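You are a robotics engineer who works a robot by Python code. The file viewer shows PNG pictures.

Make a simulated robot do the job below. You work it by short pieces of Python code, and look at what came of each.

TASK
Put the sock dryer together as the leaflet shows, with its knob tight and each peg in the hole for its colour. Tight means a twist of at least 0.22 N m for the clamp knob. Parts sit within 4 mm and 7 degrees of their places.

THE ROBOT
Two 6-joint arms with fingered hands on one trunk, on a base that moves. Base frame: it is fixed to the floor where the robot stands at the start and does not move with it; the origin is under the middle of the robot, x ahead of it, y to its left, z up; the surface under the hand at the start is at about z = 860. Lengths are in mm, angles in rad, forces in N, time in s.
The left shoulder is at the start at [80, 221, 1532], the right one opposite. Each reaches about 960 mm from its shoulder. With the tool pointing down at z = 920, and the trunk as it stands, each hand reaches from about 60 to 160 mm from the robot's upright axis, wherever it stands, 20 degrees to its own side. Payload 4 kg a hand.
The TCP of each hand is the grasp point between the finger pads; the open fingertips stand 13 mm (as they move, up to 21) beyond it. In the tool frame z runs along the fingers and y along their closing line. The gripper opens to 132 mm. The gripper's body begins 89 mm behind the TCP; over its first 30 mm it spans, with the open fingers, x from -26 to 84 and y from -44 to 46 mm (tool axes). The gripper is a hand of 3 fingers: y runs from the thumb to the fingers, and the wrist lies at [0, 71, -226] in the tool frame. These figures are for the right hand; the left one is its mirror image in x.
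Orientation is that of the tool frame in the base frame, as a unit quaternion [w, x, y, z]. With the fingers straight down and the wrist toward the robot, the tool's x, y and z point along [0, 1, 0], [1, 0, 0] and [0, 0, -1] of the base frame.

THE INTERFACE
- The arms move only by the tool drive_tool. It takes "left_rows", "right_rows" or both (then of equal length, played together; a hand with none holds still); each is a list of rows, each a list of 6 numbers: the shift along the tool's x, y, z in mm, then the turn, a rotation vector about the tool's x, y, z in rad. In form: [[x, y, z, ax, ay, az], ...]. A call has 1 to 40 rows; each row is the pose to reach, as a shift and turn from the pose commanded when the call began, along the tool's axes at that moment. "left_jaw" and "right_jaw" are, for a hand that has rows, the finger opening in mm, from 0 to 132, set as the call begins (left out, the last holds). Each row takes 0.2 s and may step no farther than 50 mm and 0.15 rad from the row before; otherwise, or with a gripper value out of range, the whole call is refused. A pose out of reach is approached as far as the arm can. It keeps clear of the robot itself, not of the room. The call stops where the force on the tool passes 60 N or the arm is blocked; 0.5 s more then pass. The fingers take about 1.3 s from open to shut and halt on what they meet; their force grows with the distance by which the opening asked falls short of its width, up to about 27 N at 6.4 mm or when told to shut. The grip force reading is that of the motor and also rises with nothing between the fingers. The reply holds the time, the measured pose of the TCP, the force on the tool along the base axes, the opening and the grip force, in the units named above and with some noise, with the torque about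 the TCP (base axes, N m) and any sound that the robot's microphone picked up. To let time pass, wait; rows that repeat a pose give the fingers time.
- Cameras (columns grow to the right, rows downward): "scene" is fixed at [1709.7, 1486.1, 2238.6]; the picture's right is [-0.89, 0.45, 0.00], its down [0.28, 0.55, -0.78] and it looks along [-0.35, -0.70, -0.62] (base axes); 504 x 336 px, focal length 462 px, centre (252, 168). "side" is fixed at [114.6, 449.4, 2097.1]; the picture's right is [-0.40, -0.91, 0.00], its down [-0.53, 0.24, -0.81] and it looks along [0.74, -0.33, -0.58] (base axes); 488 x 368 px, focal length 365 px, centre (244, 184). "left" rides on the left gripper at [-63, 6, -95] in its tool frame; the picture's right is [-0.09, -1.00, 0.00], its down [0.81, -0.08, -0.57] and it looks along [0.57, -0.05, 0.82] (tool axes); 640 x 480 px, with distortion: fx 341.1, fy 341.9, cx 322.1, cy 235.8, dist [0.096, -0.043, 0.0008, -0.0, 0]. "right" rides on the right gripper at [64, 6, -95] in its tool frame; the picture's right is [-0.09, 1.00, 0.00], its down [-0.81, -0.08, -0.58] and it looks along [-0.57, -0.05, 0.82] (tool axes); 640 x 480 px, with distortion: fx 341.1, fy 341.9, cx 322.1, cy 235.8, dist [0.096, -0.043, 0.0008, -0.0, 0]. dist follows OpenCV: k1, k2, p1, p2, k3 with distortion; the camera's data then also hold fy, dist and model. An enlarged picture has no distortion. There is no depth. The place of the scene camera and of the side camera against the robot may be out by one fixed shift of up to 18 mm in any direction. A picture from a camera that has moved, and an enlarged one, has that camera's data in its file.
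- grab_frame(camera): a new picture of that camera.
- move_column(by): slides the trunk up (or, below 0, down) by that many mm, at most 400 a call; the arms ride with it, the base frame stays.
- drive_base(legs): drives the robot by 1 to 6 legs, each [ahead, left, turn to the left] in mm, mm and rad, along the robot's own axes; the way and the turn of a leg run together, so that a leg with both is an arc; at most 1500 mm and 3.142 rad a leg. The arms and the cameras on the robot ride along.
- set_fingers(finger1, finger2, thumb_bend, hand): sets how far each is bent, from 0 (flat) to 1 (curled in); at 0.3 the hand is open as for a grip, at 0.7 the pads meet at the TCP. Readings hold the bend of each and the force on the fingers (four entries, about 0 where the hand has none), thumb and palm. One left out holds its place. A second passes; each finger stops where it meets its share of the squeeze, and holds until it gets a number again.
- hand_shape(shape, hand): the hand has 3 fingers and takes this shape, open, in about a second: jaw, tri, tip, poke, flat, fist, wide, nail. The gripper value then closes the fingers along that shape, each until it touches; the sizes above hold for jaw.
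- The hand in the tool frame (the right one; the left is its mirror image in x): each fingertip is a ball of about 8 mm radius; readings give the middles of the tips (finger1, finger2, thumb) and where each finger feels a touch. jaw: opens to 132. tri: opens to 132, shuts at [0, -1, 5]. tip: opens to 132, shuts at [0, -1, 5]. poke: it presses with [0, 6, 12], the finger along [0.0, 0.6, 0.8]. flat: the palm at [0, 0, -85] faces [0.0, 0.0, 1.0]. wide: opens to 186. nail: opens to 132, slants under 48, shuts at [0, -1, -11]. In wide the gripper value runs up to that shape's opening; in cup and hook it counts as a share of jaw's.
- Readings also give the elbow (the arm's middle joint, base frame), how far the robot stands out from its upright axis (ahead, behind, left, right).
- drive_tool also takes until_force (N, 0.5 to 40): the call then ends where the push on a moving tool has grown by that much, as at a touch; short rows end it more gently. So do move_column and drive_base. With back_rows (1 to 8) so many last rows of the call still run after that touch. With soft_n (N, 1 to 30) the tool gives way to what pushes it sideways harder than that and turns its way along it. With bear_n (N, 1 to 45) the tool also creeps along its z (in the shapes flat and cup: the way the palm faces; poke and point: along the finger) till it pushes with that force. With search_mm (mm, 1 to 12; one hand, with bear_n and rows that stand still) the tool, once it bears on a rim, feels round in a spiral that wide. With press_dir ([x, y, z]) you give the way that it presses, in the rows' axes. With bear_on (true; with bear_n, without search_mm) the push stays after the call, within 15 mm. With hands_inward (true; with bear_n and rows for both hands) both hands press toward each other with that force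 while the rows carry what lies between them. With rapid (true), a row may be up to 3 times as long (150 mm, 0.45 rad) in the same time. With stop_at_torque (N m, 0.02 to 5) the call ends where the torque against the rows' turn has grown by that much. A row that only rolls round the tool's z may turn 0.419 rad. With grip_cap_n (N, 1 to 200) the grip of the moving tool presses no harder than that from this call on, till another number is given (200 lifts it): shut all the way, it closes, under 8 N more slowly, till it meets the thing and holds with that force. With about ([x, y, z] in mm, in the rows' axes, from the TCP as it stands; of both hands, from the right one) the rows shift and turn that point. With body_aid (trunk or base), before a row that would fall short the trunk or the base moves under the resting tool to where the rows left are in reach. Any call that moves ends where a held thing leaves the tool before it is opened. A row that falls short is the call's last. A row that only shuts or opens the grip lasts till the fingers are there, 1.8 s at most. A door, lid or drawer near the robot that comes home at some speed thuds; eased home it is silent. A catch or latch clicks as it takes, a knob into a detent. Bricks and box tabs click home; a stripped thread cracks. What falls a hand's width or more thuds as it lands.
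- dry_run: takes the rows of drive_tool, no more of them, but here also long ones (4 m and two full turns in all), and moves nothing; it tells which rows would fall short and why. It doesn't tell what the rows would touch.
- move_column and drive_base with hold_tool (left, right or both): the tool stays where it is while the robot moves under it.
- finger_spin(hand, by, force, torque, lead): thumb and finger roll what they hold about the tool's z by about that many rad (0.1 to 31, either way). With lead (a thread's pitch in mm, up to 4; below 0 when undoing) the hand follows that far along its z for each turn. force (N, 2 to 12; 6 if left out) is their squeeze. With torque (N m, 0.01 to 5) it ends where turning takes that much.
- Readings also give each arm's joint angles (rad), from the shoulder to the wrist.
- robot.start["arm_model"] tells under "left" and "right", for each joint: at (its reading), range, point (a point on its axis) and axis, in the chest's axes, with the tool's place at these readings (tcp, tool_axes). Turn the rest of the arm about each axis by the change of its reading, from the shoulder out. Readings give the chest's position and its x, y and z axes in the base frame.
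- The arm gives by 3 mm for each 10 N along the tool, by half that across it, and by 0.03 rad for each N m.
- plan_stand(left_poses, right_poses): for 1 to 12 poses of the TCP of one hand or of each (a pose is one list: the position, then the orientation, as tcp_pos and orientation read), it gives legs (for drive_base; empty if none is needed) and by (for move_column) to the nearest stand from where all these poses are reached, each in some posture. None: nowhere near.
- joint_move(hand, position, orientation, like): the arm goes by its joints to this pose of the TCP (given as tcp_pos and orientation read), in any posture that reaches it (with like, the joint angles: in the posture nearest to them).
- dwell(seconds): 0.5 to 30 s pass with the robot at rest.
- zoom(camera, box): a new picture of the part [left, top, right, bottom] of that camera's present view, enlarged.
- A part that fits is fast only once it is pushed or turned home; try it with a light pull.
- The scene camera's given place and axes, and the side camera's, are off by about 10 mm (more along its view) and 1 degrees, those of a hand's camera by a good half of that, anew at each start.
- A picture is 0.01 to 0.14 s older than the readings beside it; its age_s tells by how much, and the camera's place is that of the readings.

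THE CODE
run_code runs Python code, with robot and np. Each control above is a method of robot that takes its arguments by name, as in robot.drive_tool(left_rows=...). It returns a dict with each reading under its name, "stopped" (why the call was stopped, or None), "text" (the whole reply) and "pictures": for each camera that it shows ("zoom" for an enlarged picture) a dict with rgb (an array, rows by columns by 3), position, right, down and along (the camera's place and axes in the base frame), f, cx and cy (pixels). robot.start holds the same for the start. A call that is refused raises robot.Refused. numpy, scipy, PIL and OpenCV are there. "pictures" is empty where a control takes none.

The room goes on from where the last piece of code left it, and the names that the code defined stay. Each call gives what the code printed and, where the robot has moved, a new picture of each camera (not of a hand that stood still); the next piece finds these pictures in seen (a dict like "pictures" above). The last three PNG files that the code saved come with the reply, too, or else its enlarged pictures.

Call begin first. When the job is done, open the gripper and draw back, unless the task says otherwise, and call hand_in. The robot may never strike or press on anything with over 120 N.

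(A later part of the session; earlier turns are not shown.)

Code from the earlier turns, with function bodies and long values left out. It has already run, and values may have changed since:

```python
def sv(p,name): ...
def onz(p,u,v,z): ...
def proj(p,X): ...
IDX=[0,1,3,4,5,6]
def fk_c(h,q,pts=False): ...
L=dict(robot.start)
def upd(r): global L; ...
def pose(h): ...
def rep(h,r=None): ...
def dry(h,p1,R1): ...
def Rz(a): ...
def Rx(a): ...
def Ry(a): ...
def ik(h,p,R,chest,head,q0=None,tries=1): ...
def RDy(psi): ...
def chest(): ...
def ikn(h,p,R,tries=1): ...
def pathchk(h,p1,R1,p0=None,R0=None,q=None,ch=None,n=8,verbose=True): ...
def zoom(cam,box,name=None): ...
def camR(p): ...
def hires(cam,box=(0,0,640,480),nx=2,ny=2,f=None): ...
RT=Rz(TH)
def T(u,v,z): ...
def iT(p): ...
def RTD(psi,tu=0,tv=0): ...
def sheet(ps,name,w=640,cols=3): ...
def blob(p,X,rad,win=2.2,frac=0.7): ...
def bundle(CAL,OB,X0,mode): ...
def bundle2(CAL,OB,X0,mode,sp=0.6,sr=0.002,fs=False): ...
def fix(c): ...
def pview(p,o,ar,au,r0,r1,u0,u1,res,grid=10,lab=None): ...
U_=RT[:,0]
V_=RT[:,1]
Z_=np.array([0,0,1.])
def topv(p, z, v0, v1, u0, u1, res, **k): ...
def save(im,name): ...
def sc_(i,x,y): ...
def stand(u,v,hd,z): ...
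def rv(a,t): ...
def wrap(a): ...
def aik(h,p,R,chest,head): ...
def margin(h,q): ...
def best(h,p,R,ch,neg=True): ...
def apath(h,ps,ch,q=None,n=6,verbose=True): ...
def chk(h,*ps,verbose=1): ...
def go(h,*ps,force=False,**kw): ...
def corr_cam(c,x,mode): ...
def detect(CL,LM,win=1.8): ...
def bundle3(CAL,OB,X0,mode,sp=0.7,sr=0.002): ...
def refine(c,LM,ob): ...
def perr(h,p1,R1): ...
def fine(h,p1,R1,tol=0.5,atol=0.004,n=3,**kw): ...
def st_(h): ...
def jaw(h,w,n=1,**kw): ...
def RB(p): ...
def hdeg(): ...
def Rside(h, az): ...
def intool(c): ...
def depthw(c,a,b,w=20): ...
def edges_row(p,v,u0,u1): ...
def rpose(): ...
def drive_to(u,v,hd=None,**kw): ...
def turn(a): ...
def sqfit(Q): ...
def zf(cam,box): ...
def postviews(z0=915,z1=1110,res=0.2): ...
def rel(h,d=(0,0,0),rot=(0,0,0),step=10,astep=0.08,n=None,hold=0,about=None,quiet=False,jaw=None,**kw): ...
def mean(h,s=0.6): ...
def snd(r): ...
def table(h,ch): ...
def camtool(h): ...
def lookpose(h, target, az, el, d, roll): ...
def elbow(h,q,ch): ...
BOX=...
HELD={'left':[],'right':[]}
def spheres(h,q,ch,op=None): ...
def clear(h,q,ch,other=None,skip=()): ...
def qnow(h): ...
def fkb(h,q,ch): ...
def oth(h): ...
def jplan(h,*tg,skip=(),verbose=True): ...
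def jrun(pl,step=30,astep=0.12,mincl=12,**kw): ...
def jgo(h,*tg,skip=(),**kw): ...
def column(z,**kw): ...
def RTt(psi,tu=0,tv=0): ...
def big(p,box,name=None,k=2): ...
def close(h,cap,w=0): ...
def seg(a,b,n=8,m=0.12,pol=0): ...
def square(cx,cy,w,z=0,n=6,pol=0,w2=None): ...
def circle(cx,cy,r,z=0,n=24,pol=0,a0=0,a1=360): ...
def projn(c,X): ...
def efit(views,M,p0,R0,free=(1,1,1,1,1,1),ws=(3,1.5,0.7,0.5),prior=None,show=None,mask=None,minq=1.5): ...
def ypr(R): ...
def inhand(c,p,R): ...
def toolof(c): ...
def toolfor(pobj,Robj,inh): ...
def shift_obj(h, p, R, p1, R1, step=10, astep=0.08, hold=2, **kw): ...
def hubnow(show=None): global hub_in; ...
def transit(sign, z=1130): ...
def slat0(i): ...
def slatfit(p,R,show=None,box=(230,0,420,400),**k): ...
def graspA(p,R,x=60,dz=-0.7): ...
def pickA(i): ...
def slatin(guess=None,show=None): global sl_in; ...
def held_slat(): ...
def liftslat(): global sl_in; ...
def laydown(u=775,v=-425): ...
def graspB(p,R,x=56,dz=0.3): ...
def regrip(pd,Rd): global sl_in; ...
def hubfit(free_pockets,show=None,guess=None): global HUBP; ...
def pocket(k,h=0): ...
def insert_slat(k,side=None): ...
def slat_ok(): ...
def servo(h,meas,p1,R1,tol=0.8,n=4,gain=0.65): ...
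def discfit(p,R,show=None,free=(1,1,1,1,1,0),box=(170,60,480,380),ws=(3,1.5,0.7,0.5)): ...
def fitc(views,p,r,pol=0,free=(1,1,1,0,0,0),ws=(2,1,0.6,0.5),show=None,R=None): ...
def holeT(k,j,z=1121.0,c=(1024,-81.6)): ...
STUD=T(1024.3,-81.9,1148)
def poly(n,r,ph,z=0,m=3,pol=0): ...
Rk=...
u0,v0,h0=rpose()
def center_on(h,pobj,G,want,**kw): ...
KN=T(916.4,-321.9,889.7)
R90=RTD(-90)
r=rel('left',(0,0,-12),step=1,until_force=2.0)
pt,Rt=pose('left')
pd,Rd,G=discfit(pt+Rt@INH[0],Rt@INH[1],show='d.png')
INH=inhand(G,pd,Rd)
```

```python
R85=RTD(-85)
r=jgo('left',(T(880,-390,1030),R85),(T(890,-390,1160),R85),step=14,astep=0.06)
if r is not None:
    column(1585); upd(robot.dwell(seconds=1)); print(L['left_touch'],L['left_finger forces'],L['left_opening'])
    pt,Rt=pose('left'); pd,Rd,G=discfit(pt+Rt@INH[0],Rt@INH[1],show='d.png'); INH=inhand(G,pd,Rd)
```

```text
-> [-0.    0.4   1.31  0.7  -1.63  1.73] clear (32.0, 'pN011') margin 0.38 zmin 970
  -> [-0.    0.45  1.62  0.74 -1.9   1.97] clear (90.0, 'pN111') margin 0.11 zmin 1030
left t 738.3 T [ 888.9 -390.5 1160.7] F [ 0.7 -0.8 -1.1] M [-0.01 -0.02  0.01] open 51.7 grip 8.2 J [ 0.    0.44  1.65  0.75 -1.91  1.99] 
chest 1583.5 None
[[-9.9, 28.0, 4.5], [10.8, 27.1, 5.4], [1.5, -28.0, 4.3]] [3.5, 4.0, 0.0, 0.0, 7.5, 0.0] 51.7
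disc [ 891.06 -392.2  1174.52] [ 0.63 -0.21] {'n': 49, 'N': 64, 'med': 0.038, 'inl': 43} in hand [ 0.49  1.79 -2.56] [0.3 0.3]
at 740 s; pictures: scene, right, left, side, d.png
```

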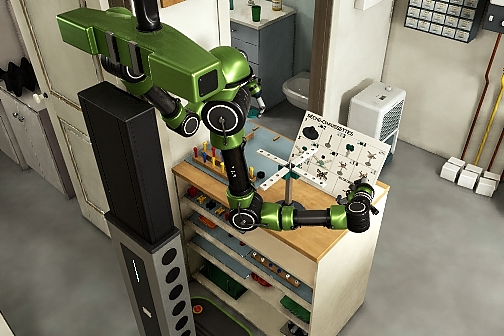

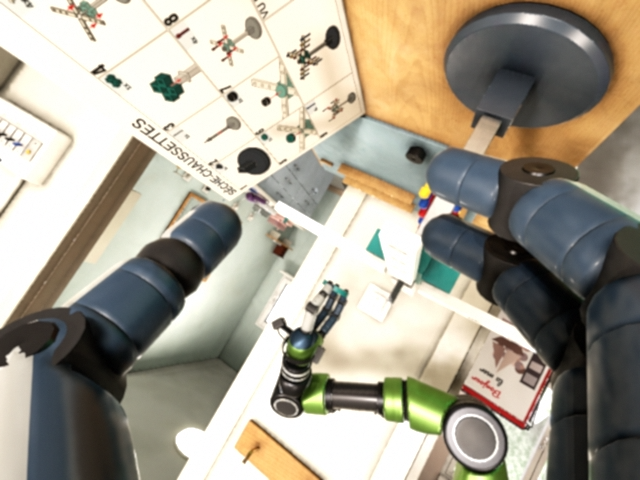

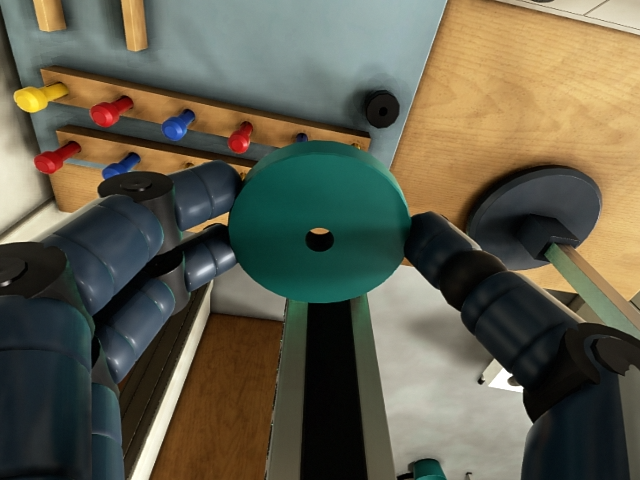

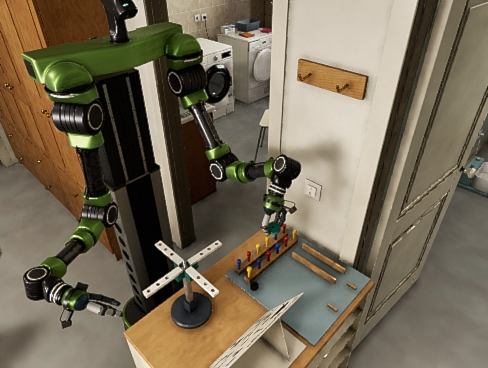

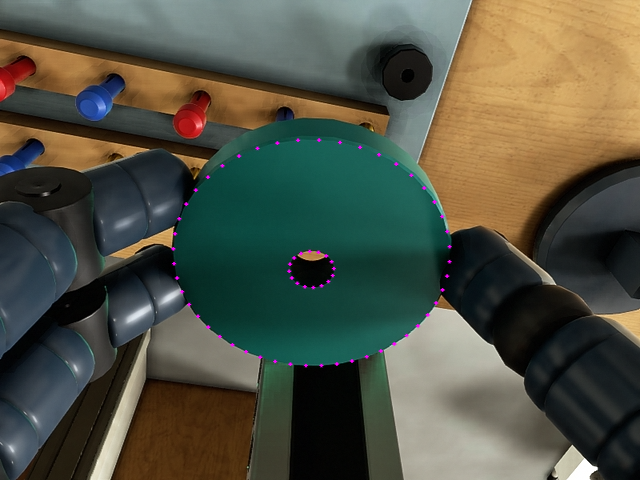

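```python
p1=STUD+R85[:,0]*40+Z_*32
r=jgo('left',(T(1000,-230,1182),R85),(p1,R85),step=12,astep=0.06)
upd(robot.dwell(seconds=0.8)); print(L['left_touch'],L['left_finger forces'],L['left_opening'])
pt,Rt=pose('left'); pd,Rd,G=discfit(pt+Rt@INH[0],Rt@INH[1]); INH=inhand(G,pd,Rd)
G1=zf('left',(200,0,440,180)); sv(G1,'a.png')
c=robot.grab_frame(camera='right')['pictures']['right']; x,y=proj(c,[pd])[0]; Zr=zf('right',(x-80,y-80,x+60,y+40)); sv(Zr,'b.png')
```

```text
-> [-0.38  0.27  1.93  0.63 -1.8   2.31] clear (42.0, 'S-v11') margin 0.21 zmin 1174
  -> [-0.74  0.33  1.84  0.45 -1.62  2.55] clear (17.0, 'stud12') margin 0.39 zmin 1179
left t 747.9 T [1064.5  -80.2 1181.9] F [-0.3  0.2 -0.1] M [-0.01  0.02  0.01] open 51.6 grip 7.5 J [-0.74  0.33  1.86  0.45 -1.62  2.55] 
[[-9.8, 27.7, 4.8], [10.5, 27.8, 4.6], [0.3, -28.1, 3.9]] [3.5, 4.0, 0.0, 0.0, 7.4, 0.0] 51.6
disc [1065.59  -81.16 1182.02] [ 0.26 -0.35] {'n': 49, 'N': 64, 'med': 0.025, 'inl': 44} in hand [ 0.5   1.75 -2.48] [0.2 0.3]
at 749 s; pictures: scene, left, side, a.png, b.png
```

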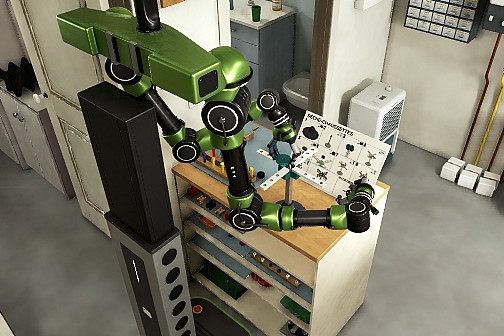

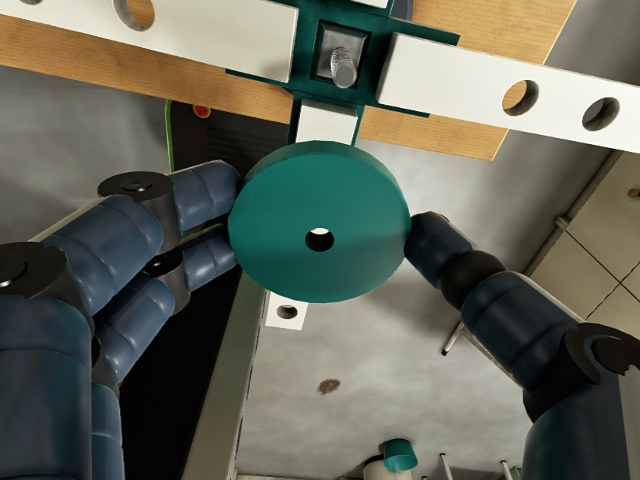

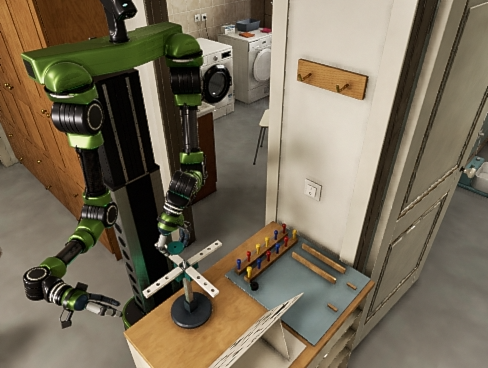

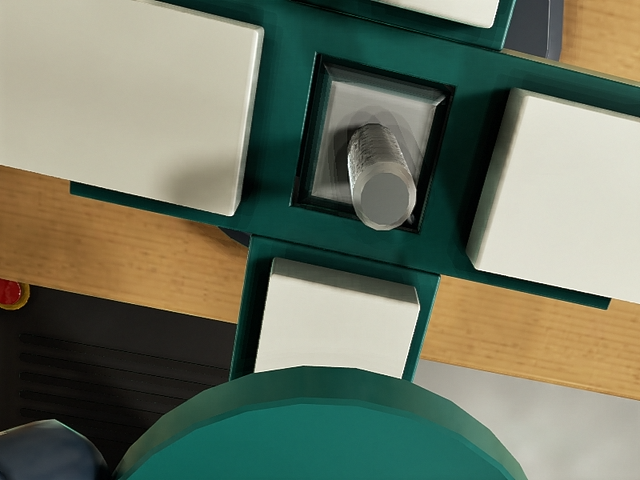

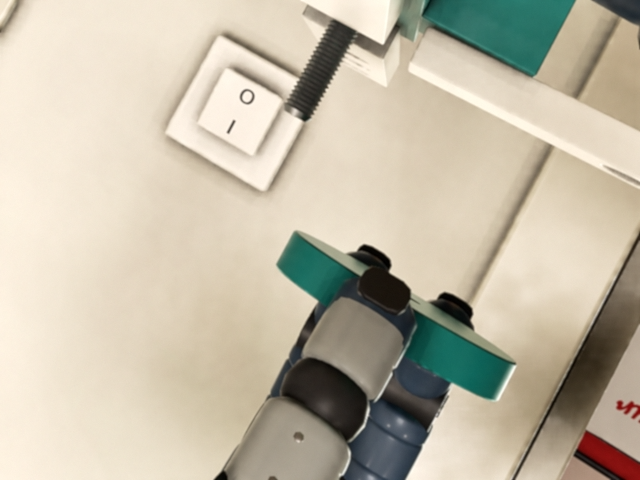

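```python
def holefit(X,z_free=True,r=6.8,show=None,cam='left'):
    c=robot.grab_frame(camera=cam)['pictures'][cam]; x,y=proj(c,[X])[0]
    box=[x-53,y-40,x+53,y+40]
    dx=max(0,-box[0])-max(0,box[2]-640); dy=max(0,-box[1])-max(0,box[3]-480); box=[box[0]+dx,box[1]+dy,box[2]+dx,box[3]+dy]
    Gh=zf(cam,box); cands=[]
    for du in (-3,0,3):
        for dv in (-3,0,3):
            a=fitc([Gh],X+T(du,dv,0),r,free=(1,1,0,0,0,0),ws=(2,1,0.6)); cands.append((a[2]['inl'],-a[2]['med'],len(cands),a))
    pp=max(cands)[3][0]
    pp,RR,q=fitc([Gh],pp,r,free=(1,1,int(z_free),0,0,0),ws=(0.8,0.5,0.5),show=show); return pp,q,Gh
ps,_,q=fitc([G1],STUD,3.0,free=(1,1,0,0,0,0),ws=(1.2,0.6,0.4),show='a.png'); print('stud',iT(ps),q)
REF={}
for k,j,z in [(1,0,1120.5),(1,1,1119),(3,0,1120.5)]:
    pp,q,_=holefit(holeT(k,j,z)); REF[k,j]=pp; print(k,j,iT(pp).round(2),q)
```

```text
stud [1024.387  -81.528 1148.   ] {'n': 13, 'N': 24, 'med': 0.088, 'inl': 12}
1 0 [1024.94   -7.34 1122.82] {'n': 22, 'N': 24, 'med': 0.063, 'inl': 22}
1 1 [1026.01   29.7  1119.67] {'n': 12, 'N': 24, 'med': 0.023, 'inl': 12}
3 0 [1022.35 -155.64 1119.78] {'n': 12, 'N': 24, 'med': 0.043, 'inl': 12}
at 749 s; pictures: a.png
```

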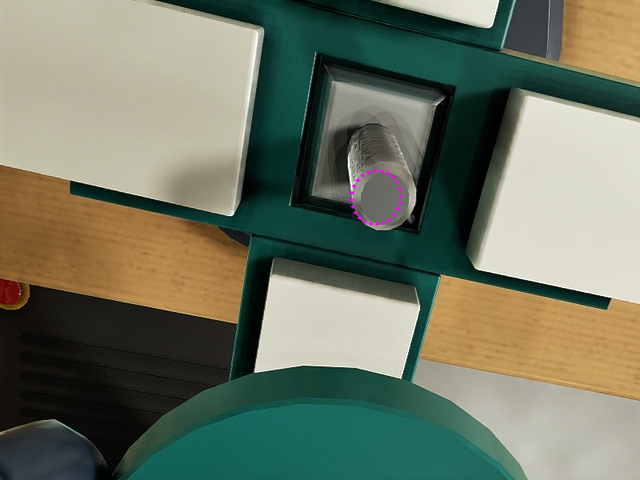

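```python
ps=onz(G1,385,198.5,1148); print(iT(ps))
ps,_,q=fitc([G1],ps,2.9,free=(1,1,0,0,0,0),ws=(0.5,0.3,0.3)); print('stud',iT(ps),q)
def studnow(keys):
    ds=[]
    for k in keys:
        pp,q,_=holefit(REF[k],z_free=False); print('   ',k,iT(pp-REF[k]).round(2),q['inl'])
        if q['inl']>=9: ds.append(pp-REF[k])
    return ps+np.mean(ds,0)
tg=ps+Z_*(6+9.5)
shift_obj('left',pd,Rd,tg+Z_*8,Rd,step=8,hold=0); rel('left',(0,0,-8),step=4,hold=3); upd(robot.dwell(seconds=0.6))
pt,Rt=pose('left'); pd,Rd,G=discfit(pt+Rt@INH[0],Rt@INH[1]); INH=inhand(G,pd,Rd)
s=studnow([(1,0),(1,1),(3,0)]); print('disc - stud',iT(pd-s))
c=robot.grab_frame(camera='right')['pictures']['right']; x,y=proj(c,[ps])[0]; Zr=zf('right',(x-53,y-40,x+53,y+40)); save(pview(Zr,[0,0,0]+V_*-82,-U_,Z_,-1070,-980,1110,1180,0.12,grid=0),'b.png')
```

```text
[1024.315  -80.405 1148.   ]
stud [1024.34   -80.466 1148.   ] {'n': 23, 'N': 24, 'med': 0.035, 'inl': 21}
left t 750.4 T [1022.6  -79.5 1170.3] F [ 0.3  0.3 -0.4] M [ 0.03 -0.01  0.04] open 51.7 grip 7.8 J [-0.69  0.39  1.73  0.48 -1.58  2.48] 
left t 751.7 T [1022.9  -77.5 1161. ] F [ 0.3 -0.1 -0.5] M [ 0.01 -0.   -0.03] open 51.7 grip 7.5 J [-0.69  0.38  1.71  0.48 -1.56  2.47] 
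disc [1023.72  -78.69 1161.68] [0.36 0.6 ] {'n': 54, 'N': 64, 'med': 0.027, 'inl': 50} in hand [ 0.39  0.95 -2.92] [ 0.4 -0.7]
    (1, 0) [-0.72 -1.52  0.  ] 20
    (1, 1) [-0.13 -1.51  0.  ] 16
    (3, 0) [ 0.39 -0.46  0.  ] 17
disc - stud [-0.463  2.937 13.676]
at 752 s; pictures: scene, left, side, b.png
```

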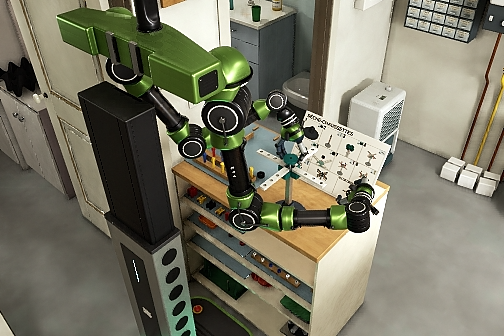

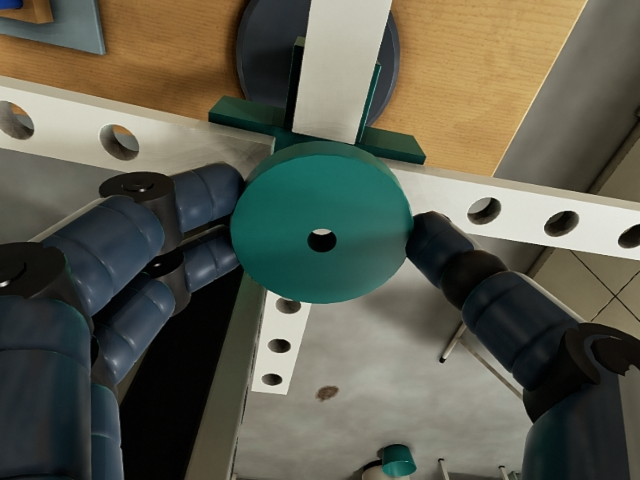

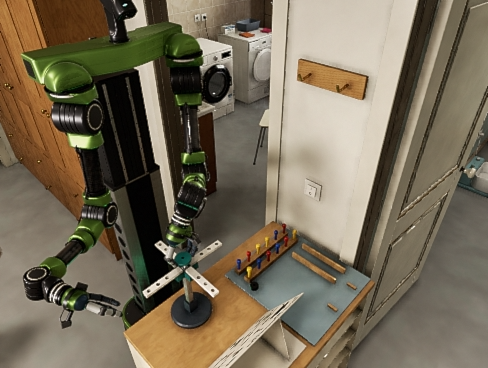

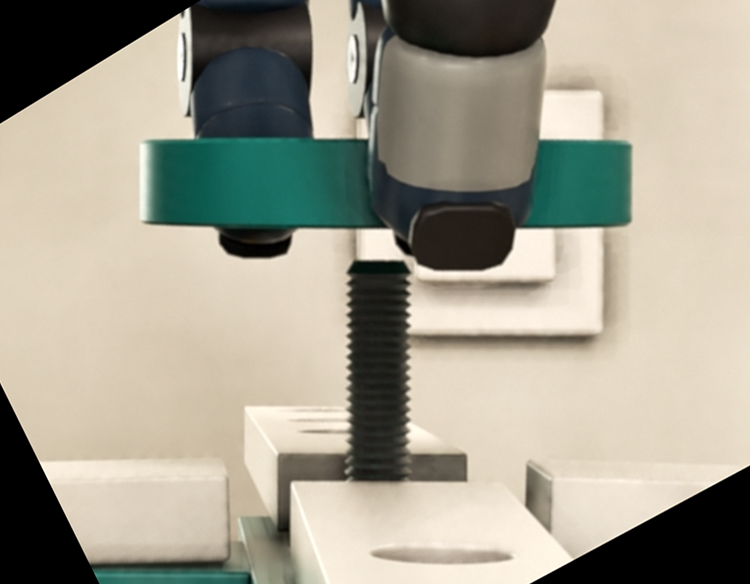

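```python
def meas_disc():
    global pd,Rd,G,INH
    upd(robot.dwell(seconds=0.6)); pt,Rt=pose('left'); pd,Rd,G=discfit(pt+Rt@INH[0],Rt@INH[1]); INH=inhand(G,pd,Rd)
    s=studnow([(1,0),(1,1),(3,0)]); e=iT(pd-s); print('disc - stud',e.round(2),L['left_fingertips']); return e
e=np.array([-0.46,2.94,13.7])
for i in range(4):
    if np.abs(e[:2]).max()<0.7: break
    rel('left',(-0.65*e[0],-0.65*e[1],0),step=2,hold=3); e=meas_disc()
```

```text
left t 753.2 T [1021.7  -78.9 1161.1] F [-0.4  0.5  0.3] M [ 0.01  0.02 -0.04] open 51.7 grip 7.9 J [-0.69  0.38  1.71  0.48 -1.56  2.47] 
disc [1022.88  -80.22 1162.79] [0.43 0.85] {'n': 53, 'N': 64, 'med': 0.04, 'inl': 49} in hand [ 0.32  0.95 -3.05] [ 0.5 -0.9]
    (1, 0) [-0.39 -1.75  0.  ] 21
    (1, 1) [ 0.18 -1.6   0.  ] 18
    (3, 0) [ 0.58 -1.66  0.  ] 20
disc - stud [-1.58  1.91 14.79] [[-12.6, 33.3, 5.5], [12.0, 33.9, 5.4], [-0.3, -35.2, 3.1]]
left t 754.7 T [1024.2  -80.  1162.2] F [ 0.5 -0.2 -0.7] M [0.01 0.04 0.01] open 51.7 grip 8.3 J [-0.69  0.38  1.72  0.48 -1.56  2.47] 
disc [1024.91  -80.6  1163.19] [0.29 0.67] {'n': 53, 'N': 64, 'med': 0.033, 'inl': 48} in hand [ 0.4   0.96 -2.92] [ 0.4 -0.7]
    (1, 0) [ 0.01 -1.23  0.  ] 21
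    (1, 1) [ 0.59 -1.07  0.  ] 19
    (3, 0) [ 0.94 -1.28  0.  ] 17
disc - stud [ 0.06  1.05 15.19] [[-12.6, 33.3, 5.5], [12.0, 33.9, 5.4], [-0.3, -35.2, 3.1]]
left t 756.2 T [1024.6  -80.7 1162.3] F [ 0.1 -0.2 -0.6] M [ 0.01  0.02 -0.02] open 51.7 grip 8.2 J [-0.69  0.38  1.72  0.48 -1.57  2.47] 
disc [1025.06  -81.09 1163.45] [0.6 0.9] {'n': 50, 'N': 64, 'med': 0.044, 'inl': 47} in hand [ 0.22  0.9  -3.17] [ 0.6 -0.9]
    (1, 0) [-0.56 -0.84  0.  ] 21
    (1, 1) [-0.02 -0.68  0.  ] 17
    (3, 0) [ 0.51 -0.74  0.  ] 19
disc - stud [ 0.74  0.12 15.45] [[-12.6, 33.3, 5.5], [12.0, 33.9, 5.4], [-0.3, -35.2, 3.1]]
left t 757.7 T [1024.6  -80.6 1162.4] F [ 0.4  0.  -0.3] M [ 0.01  0.04 -0.02] open 51.7 grip 8.3 J [-0.69  0.38  1.72  0.48 -1.57  2.47] 
disc [1025.2   -81.09 1163.28] [0.45 0.76] {'n': 52, 'N': 64, 'med': 0.029, 'inl': 47} in hand [ 0.34  0.95 -2.99] [ 0.5 -0.8]
    (1, 0) [-0.52 -0.84  0.  ] 18
    (1, 1) [ 0.02 -0.65  0.  ] 18
    (3, 0) [ 0.54 -0.71  0.  ] 18
disc - stud [ 0.85  0.11 15.28] [[-12.6, 33.3, 5.5], [12.0, 33.9, 5.4], [-0.3, -35.2, 3.1]]
at 758 s; pictures: scene, side, 953_zoom.png, 955_zoom.png, 957_zoom.png
```

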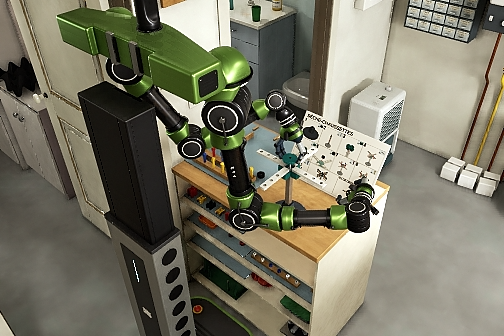

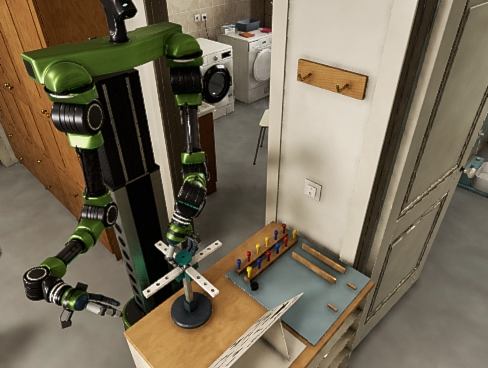

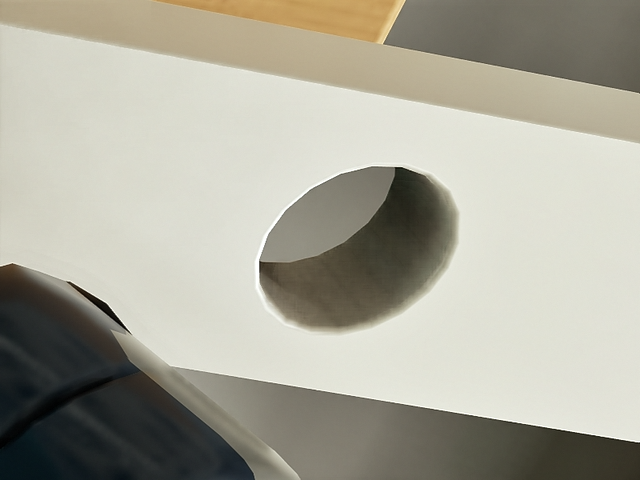

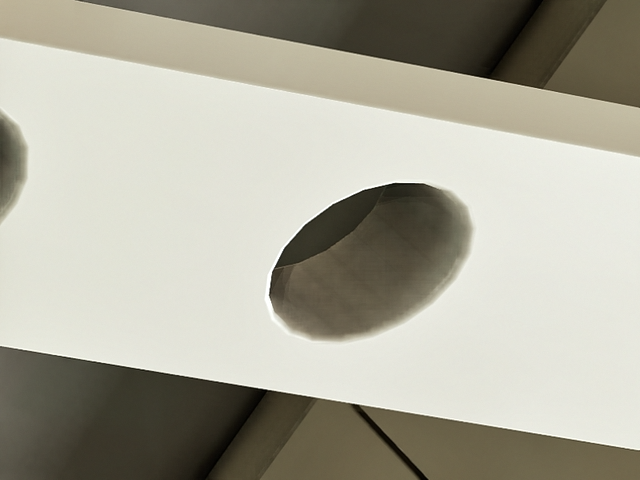

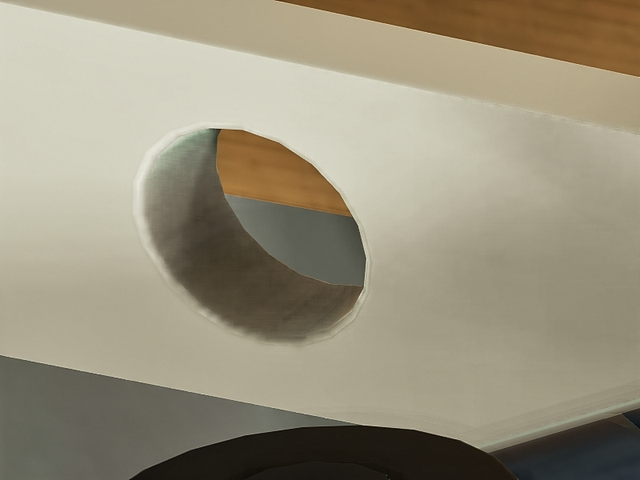

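```python
def sideview(z0=1105,z1=1180,name='b.png',c0=None):
    c=robot.grab_frame(camera='right')['pictures']['right']; x,y=proj(c,[T(1024,-82,(z0+z1)/2)])[0]; Zr=zf('right',(x-66,y-50,x+66,y+50)); im=pview(Zr,V_*-82,-U_,Z_,-1075,-975,z0,z1,0.14,grid=0)
    if name: save(im,name)
    return im
r=rel('left',(-0.6,0,-12),step=1.0,until_force=2.0,hold=1)
if not r['stopped']: r=rel('left',(0,0,-12),step=1.5,until_force=2.0,hold=1)
upd(robot.dwell(seconds=0.5)); st_('left'); sideview()
```

```text
left t 761.4 T [1023.   -81.2 1149.2] F [-0.3  0.8 -0.6] M [-0.03 -0.01  0.  ] open 52.0 grip 7.9 J [-0.68  0.36  1.7   0.48 -1.54  2.45] 
left t 763.4 T [1022.8  -82.6 1138.2] F [-1.   1.  -0.7] M [-0.01 -0.01 -0.01] open 52.0 grip 7.3 J [-0.68  0.35  1.69  0.48 -1.52  2.44] 
left t 763.9 T [1022.8  -82.7 1138.1] F [-0.9  0.6  0.2] M [ 0.02 -0.03  0.01] open 52.0 grip 8.1 J [-0.68  0.35  1.69  0.48 -1.51  2.44]
at 764 s; pictures: scene, left, side, b.png
```

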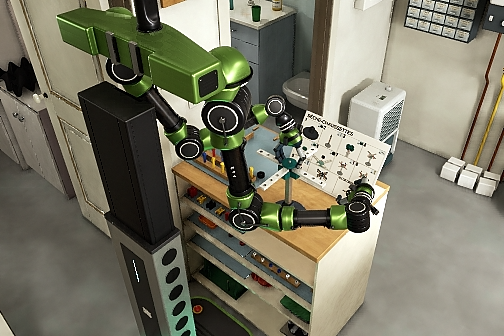

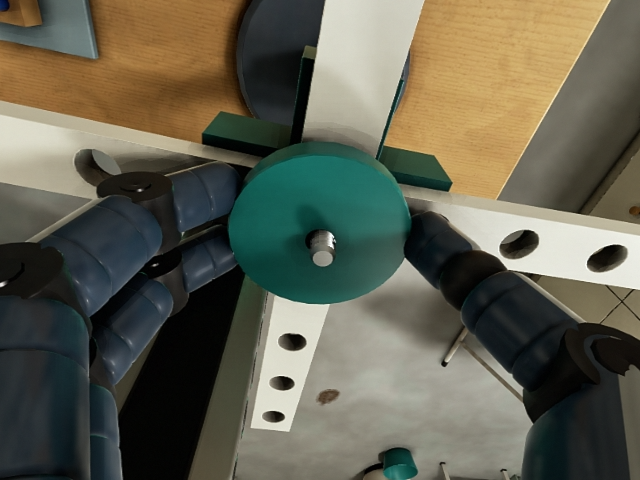

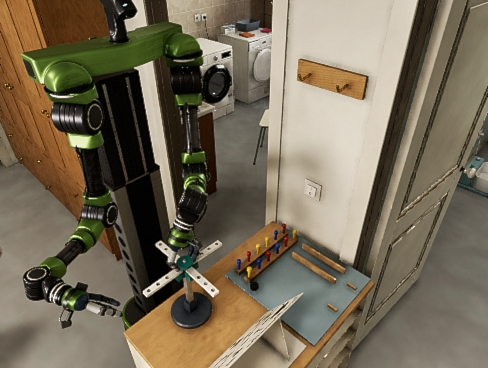

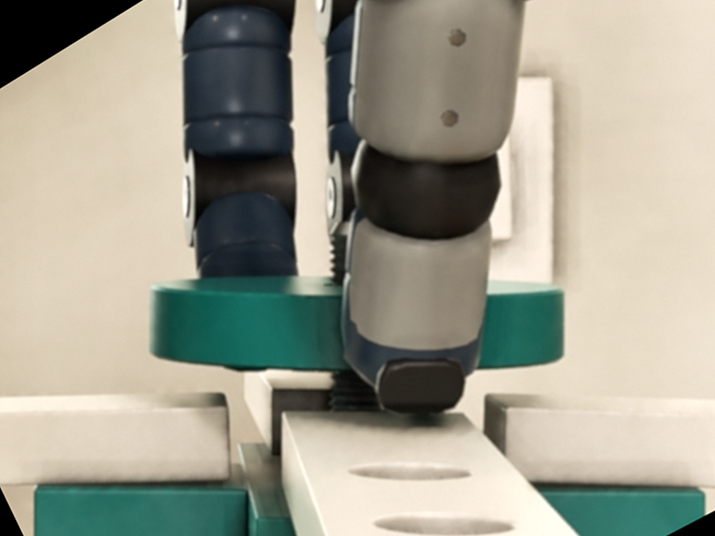

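```python
r=rel('left',(0.7,0.5,-1.5),step=0.5,until_force=1.5,hold=1)
r=jaw('left',64,n=3); snd(r); HELD['left']=[]
rel('left',(0,0,45),step=8,hold=2); upd(robot.dwell(seconds=0.5)); sideview()
pd,Rd,G=discfit(T(1024,-82,1132.5),RT,box=(170,0,480,300),show='d.png')
```

```text
left t 765.1 T [1023.3  -82.5 1136.5] F [-0.2  0.2  1.2] M [-0.01 -0.01  0.04] open 52.0 grip 7.6 J [-0.69  0.35  1.68  0.48 -1.51  2.44] 
left t 766.9 T [1023.5  -82.6 1136.3] F [-0.5  0.3  2.1] M [ 0.01 -0.    0.03] open 63.5 grip 0.0 J [-0.69  0.35  1.68  0.48 -1.51  2.44] 
left t 768.8 T [1023.9  -83.4 1181. ] F [-0.3 -0.2 -0.2] M [ 0.    0.01 -0.02] open 63.1 grip 0.0 J [-0.68  0.39  1.75  0.48 -1.61  2.49] 
disc [1023.46  -82.95 1133.61] [-7.23 -2.5 ] {'n': 42, 'N': 64, 'med': 0.095, 'inl': 33} in hand [-1.09  0.72 45.18] [-7.3  1.8]
at 769 s; pictures: scene, left, side, b.png, d.png
```

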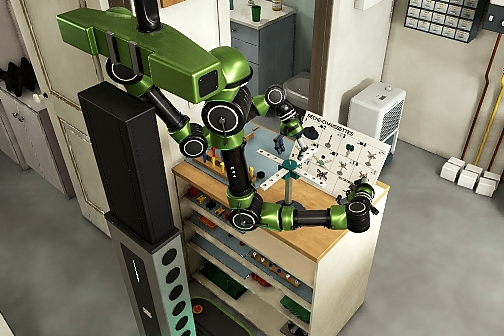

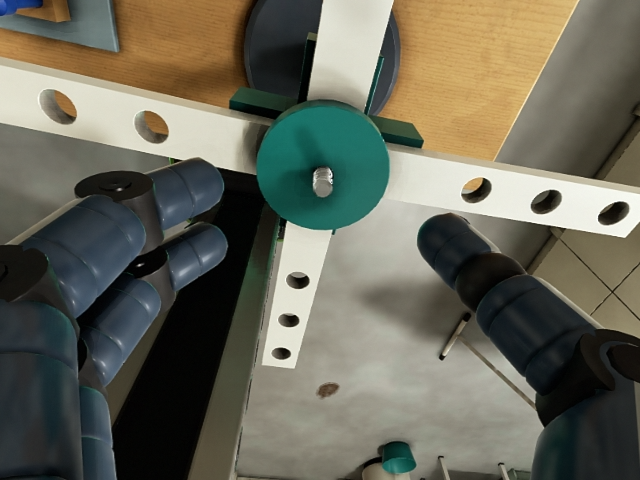

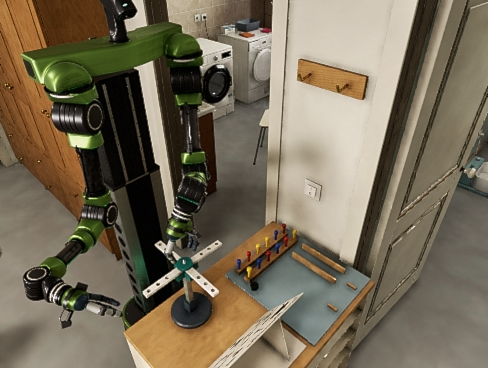

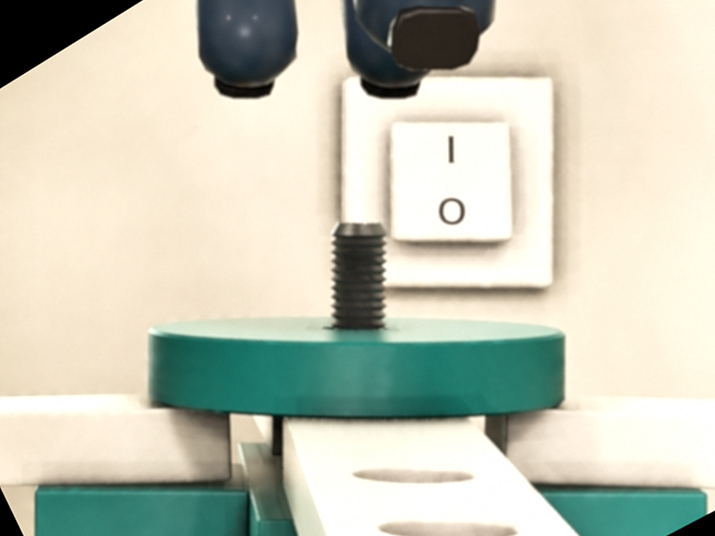

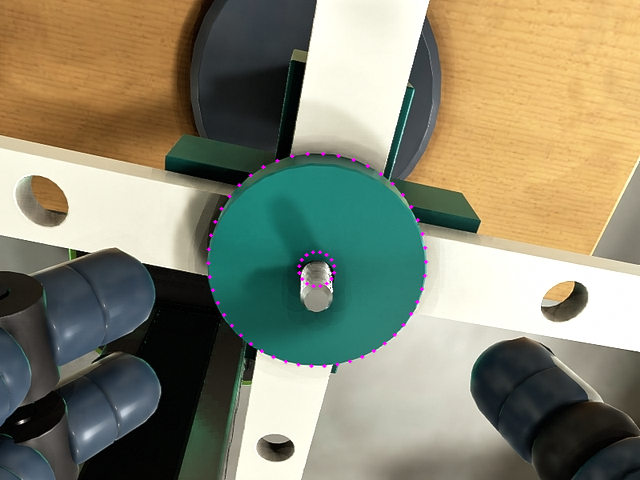

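```python
BOX['disc']=[995,1053,-111,-53,1122,1134]
r=jgo('left',(T(1000,-230,1185),R85),(T(890,-390,1160),R85),(T(890,-370,1030),R90),(T(914,-322,935),R90),left_jaw=56)
upd(robot.dwell(seconds=0.6))
MK=np.vstack([poly(12,18,0),circle(0,0,4.6,n=12)])
def knobfit(p,R,show=None,free=(1,1,1,1,1,1),box=(230,60,420,320),search=False,prior=None,ws=(2,1,0.6,0.4,0.4)):
    G=zf('left',box); G['rgb']=(255*(G['rgb']/255.)**0.5).astype('u1')
    if search:
        c=[]
        for a in (0,7.5,15,22.5):
            for du in (-2,0,2):
                for dv in (-2,0,2):
                    o=efit(G,MK,p+T(du,dv,0),R@Rz(a),free=(1,1,0,0,0,1),ws=(1.5,0.8)); c.append((o[2]['inl'],-o[2]['med'],len(c),o))
        p,R=max(c)[3][:2]
    p,R,q=efit(G,MK,p,R,show=show,free=free,ws=ws,prior=prior); ih=inhand(G,p,R)
    print('knob',iT(p).round(2),ypr(R),q,'in hand',ih[0].round(2),np.degrees(ih[1][:2,2]).round(1)); return p,R,G
pk,Rk,G=knobfit(KN,Rk,show='k.png',free=(1,1,1,0,0,1),box=(230,30,420,220),search=True)
```

```text
-> [-0.37  0.28  1.93  0.64 -1.8   2.31] clear (20.0, 'stud2') margin 0.2 zmin 1181
  -> [ 0.    0.44  1.6   0.74 -1.88  1.95] clear (49.0, 'S-v2') margin 0.13 zmin 1160
  -> [-0.04  0.39  1.29  0.7  -1.64  1.67] clear (89.0, 'pN10') margin 0.37 zmin 1030
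  -> [-0.13  0.37  1.05  0.71 -1.37  1.57] clear (20.0, 'pN00') margin 0.64 zmin 935
left t 773.9 T [ 915.  -322.2  937.1] F [ 0.5 -0.3  0.2] M [-0.01 -0.03  0.01] open 55.9 grip 0.1 J [-0.14  0.35  1.1   0.71 -1.39  1.59] 
knob [ 917.01 -320.39  888.66] [1.34 0.   0.  ] {'n': 43, 'N': 48, 'med': 0.046, 'inl': 41} in hand [ 1.67 -1.65 47.11] [ 0.  -0.2]
at 774 s; pictures: scene, left, side, k.png
```

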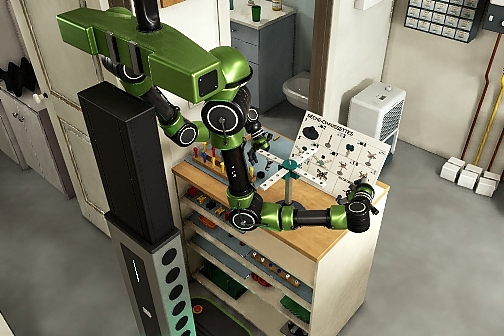

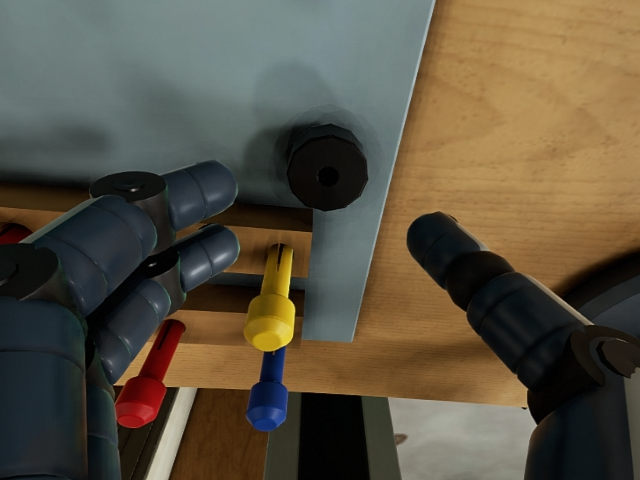

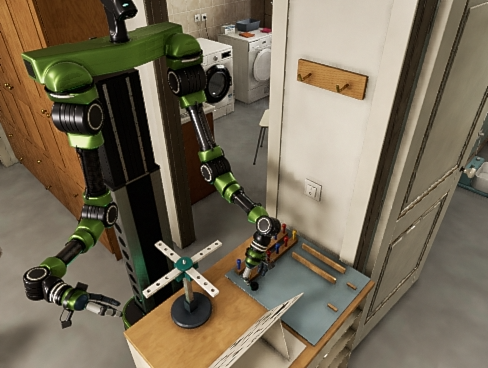

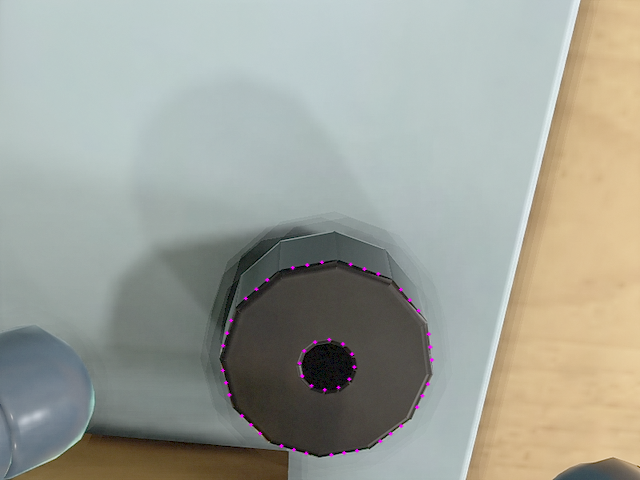

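```python
RK=RTD(-103.7)
fine('left',pk+Z_*18-RK[:,1]*1.0,RK,step=8,n=1); upd(robot.dwell(seconds=0.6))
pk,Rk,G=knobfit(pk,Rk,free=(1,1,1,0,0,1))
d=center_on('left',pk,G,(0,1.0)); ih=inhand(G,pk,Rk)[0]; print(d)
r=rel('left',(d[0]*.7,d[1]*.7,-(ih[2]+4.0)),step=3,hold=3,until_force=3); upd(robot.dwell(seconds=0.6))
pk,Rk,G=knobfit(pk,Rk,free=(1,1,1,0,0,1),box=(220,140,420,320),show='k.png')
```

```text
left t 776.6 T [ 916.5 -318.   905.7] F [0.3 0.1 0.8] M [ 0.01  0.02 -0.03] open 55.9 grip 0.0 J [-0.14  0.44  0.85  0.71 -1.42  1.32] 
knob [ 915.98 -321.3   889.67] [1.07 0.   0.  ] {'n': 42, 'N': 48, 'med': 0.054, 'inl': 39} in hand [-0.26  3.66 13.7 ] [ 0.1 -0.2]
[-0.883 -2.521 -0.011]
left t 779.2 T [ 914.  -318.1  887.3] F [ 0.6 -0.  -0.5] M [-0.    0.02  0.01] open 55.9 grip 0.2 J [-0.14  0.49  0.72  0.72 -1.36  1.26] 
knob [ 916.5  -321.01  888.77] [-1.12  0.    0.  ] {'n': 38, 'N': 48, 'med': 0.076, 'inl': 36} in hand [ 2.09  2.37 -3.33] [ 0.1 -0.2]
at 780 s; pictures: scene, left, side, k.png
```

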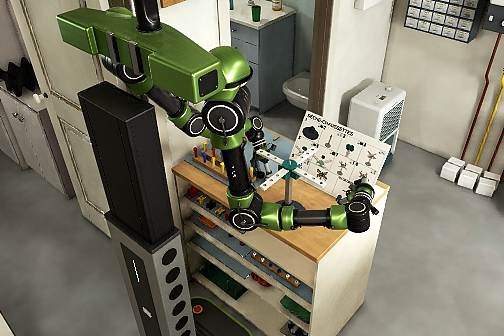

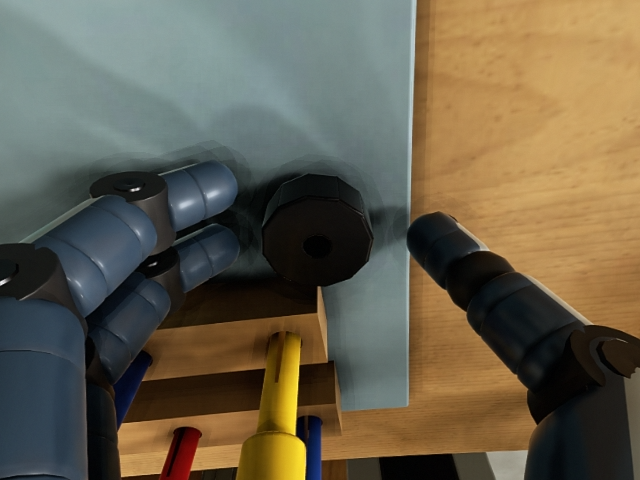

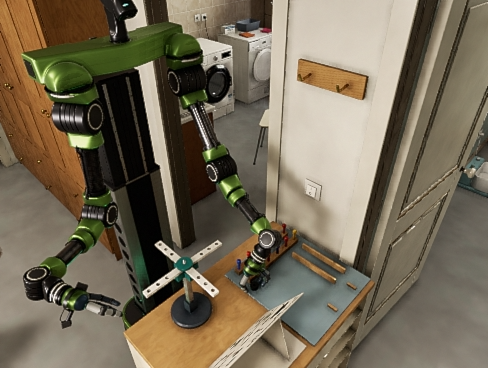

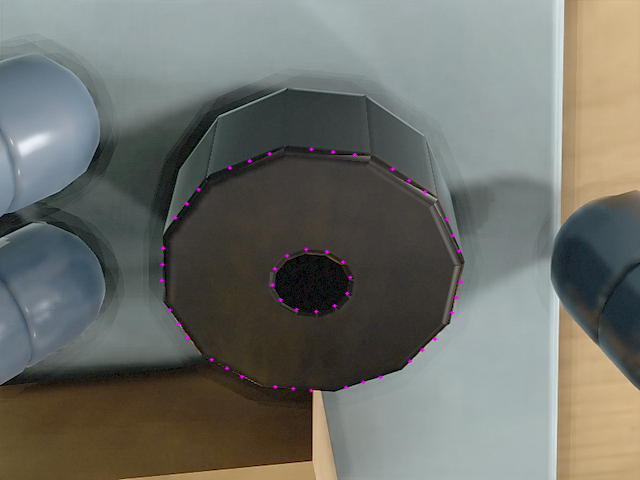

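```python
Pt=onz(G,287,148,pk[2]); 
for hh in (14,16,18,20,22): print(hh,proj(G,[Pt-Z_*hh])[0].round(1))
d=center_on('left',pk,G,(0.3,1.6)); print(d)
r=rel('left',(d[0]*.8,d[1]*.8,0),step=2,hold=3); upd(robot.dwell(seconds=0.6))
pk,Rk,G=knobfit(pk,Rk,free=(1,1,1,0,0,1),box=(220,140,420,320))
close('left',10)
rel('left',(-2,0,15),step=3,hold=2); upd(robot.dwell(seconds=0.8)); print(L['left_touch'],L['left_finger forces'])
pk,Rk,G=knobfit(pk+Z_*15-2*U_,Rk,box=(220,140,420,320),show='k.png',search=True); INH=inhand(G,pk,Rk)
```

```text
14 [290.6  91. ]
16 [291.   83.8]
18 [291.5  76.8]
20 [291.9  70. ]
22 [292.3  63.5]
[ 1.553 -1.172  0.001]
left t 780.7 T [ 916.2 -317.7  886.9] F [ 0.2  0.6 -0.1] M [ 0.01 -0.03 -0.02] open 55.9 grip 0.0 J [-0.14  0.48  0.74  0.72 -1.36  1.27] 
knob [ 917.05 -320.61  887.39] [0.96 0.   0.  ] {'n': 35, 'N': 48, 'med': 0.046, 'inl': 33} in hand [ 0.29  2.7  -2.61] [ 0.1 -0.2]
left t 783.9 T [ 916.2 -317.7  886.8] F [0.5 0.4 0.5] M [ 0.02 -0.02  0.  ] open 29.4 grip 10.0 J [-0.14  0.48  0.74  0.72 -1.36  1.27] 
 tips [[-11.9, 22.2, 5.1], [12.0, 23.1, 5.4], [-0.4, -21.6, 3.1]] touch [[-7.8, 16.6, 4.8], [8.6, 17.2, 4.5], [0.0, -15.7, 2.7]] ff [4.6, 4.6, 0.0, 0.0, 9.1, 0.1]
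left t 785.6 T [ 915.2 -320.6  901.6] F [ 0.   0.1 -0.3] M [-0.01  0.    0.01] open 29.4 grip 9.9 J [-0.14  0.45  0.82  0.71 -1.41  1.3 ] 
[[-9.2, 17.6, 5.5], [8.8, 17.1, 4.5], [0.3, -16.2, 3.3]] [4.6, 4.6, 0.1, 0.1, 9.1, 0.0]
knob [ 917.13 -322.36  901.95] [29.09  0.13  1.07] {'n': 38, 'N': 48, 'med': 0.064, 'inl': 35} in hand [ 1.62  1.73 -2.23] [-0.  -1.3]
at 786 s; pictures: scene, left, side, k.png
```

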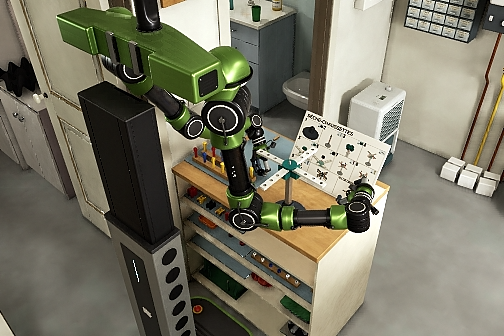

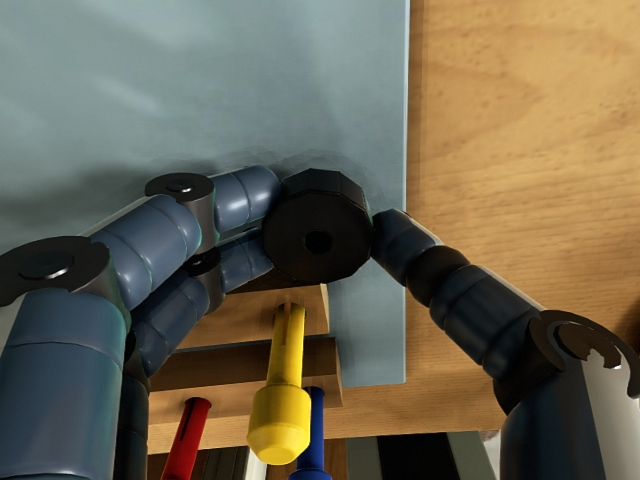

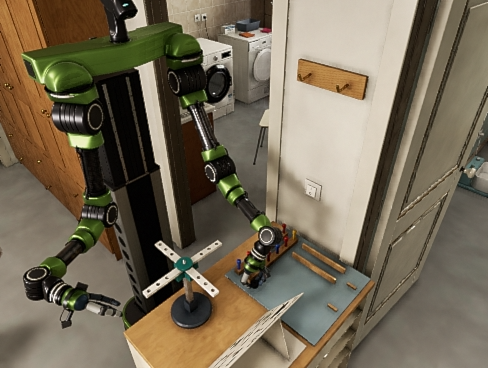

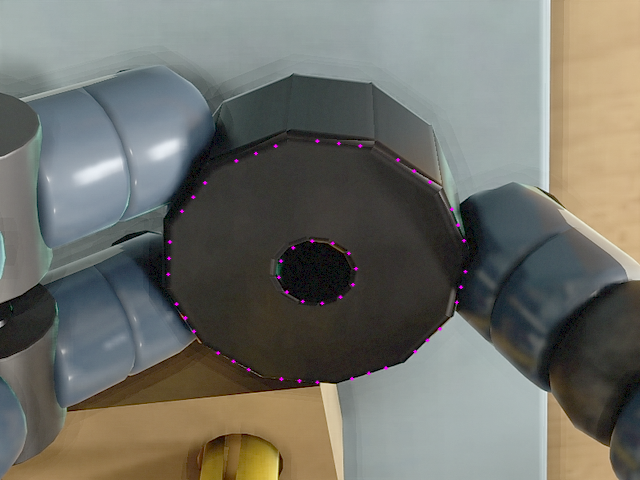

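```python
HELD['left']=[((0,0,10),14)]
r=jgo('left',(T(900,-335,970),RTD(-100)),(T(880,-390,1030),R85),(T(890,-390,1170),R85),step=14,astep=0.06)
if r is not None:
    print(L['left_touch'],L['left_opening'])
    pt,Rt=pose('left'); pk,Rk,G=knobfit(pt+Rt@INH[0],Rt@INH[1],box=(220,140,420,320)); INH=inhand(G,pk,Rk)
    R70=RTD(-72)
    r=jgo('left',(T(1000,-230,1195),R85),(STUD+R70[:,0]*30+Z_*42,R70),step=12,astep=0.06)
    upd(robot.dwell(seconds=0.8)); print(L['left_touch'],L['left_opening'])
    pt,Rt=pose('left'); pk,Rk,G=knobfit(pt+Rt@INH[0],Rt@INH[1],box=(220,140,420,320),show='k.png'); INH=inhand(G,pk,Rk)
    c=robot.grab_frame(camera='right')['pictures']['right']; x,y=proj(c,[pk-Z_*15])[0]; Zr=zf('right',(x-53,y-40,x+53,y+40)); save(pview(Zr,V_*iT(pk)[1],-U_,Z_,-1095,-1005,1135,1205,0.12,grid=0),'b.png')
```

```text
-> [-0.11  0.42  1.07  0.7  -1.56  1.47] clear (-13.0, 'knob11') margin 0.45 zmin 902
  -> [-0.    0.4   1.28  0.7  -1.6   1.71] clear (41.0, 'pN011') margin 0.41 zmin 970
  -> [-0.    0.45  1.62  0.74 -1.89  1.97] clear (93.0, 'pN111') margin 0.11 zmin 1030
NOT RUN
at 786 s; pictures: none, as the robot has not moved
```

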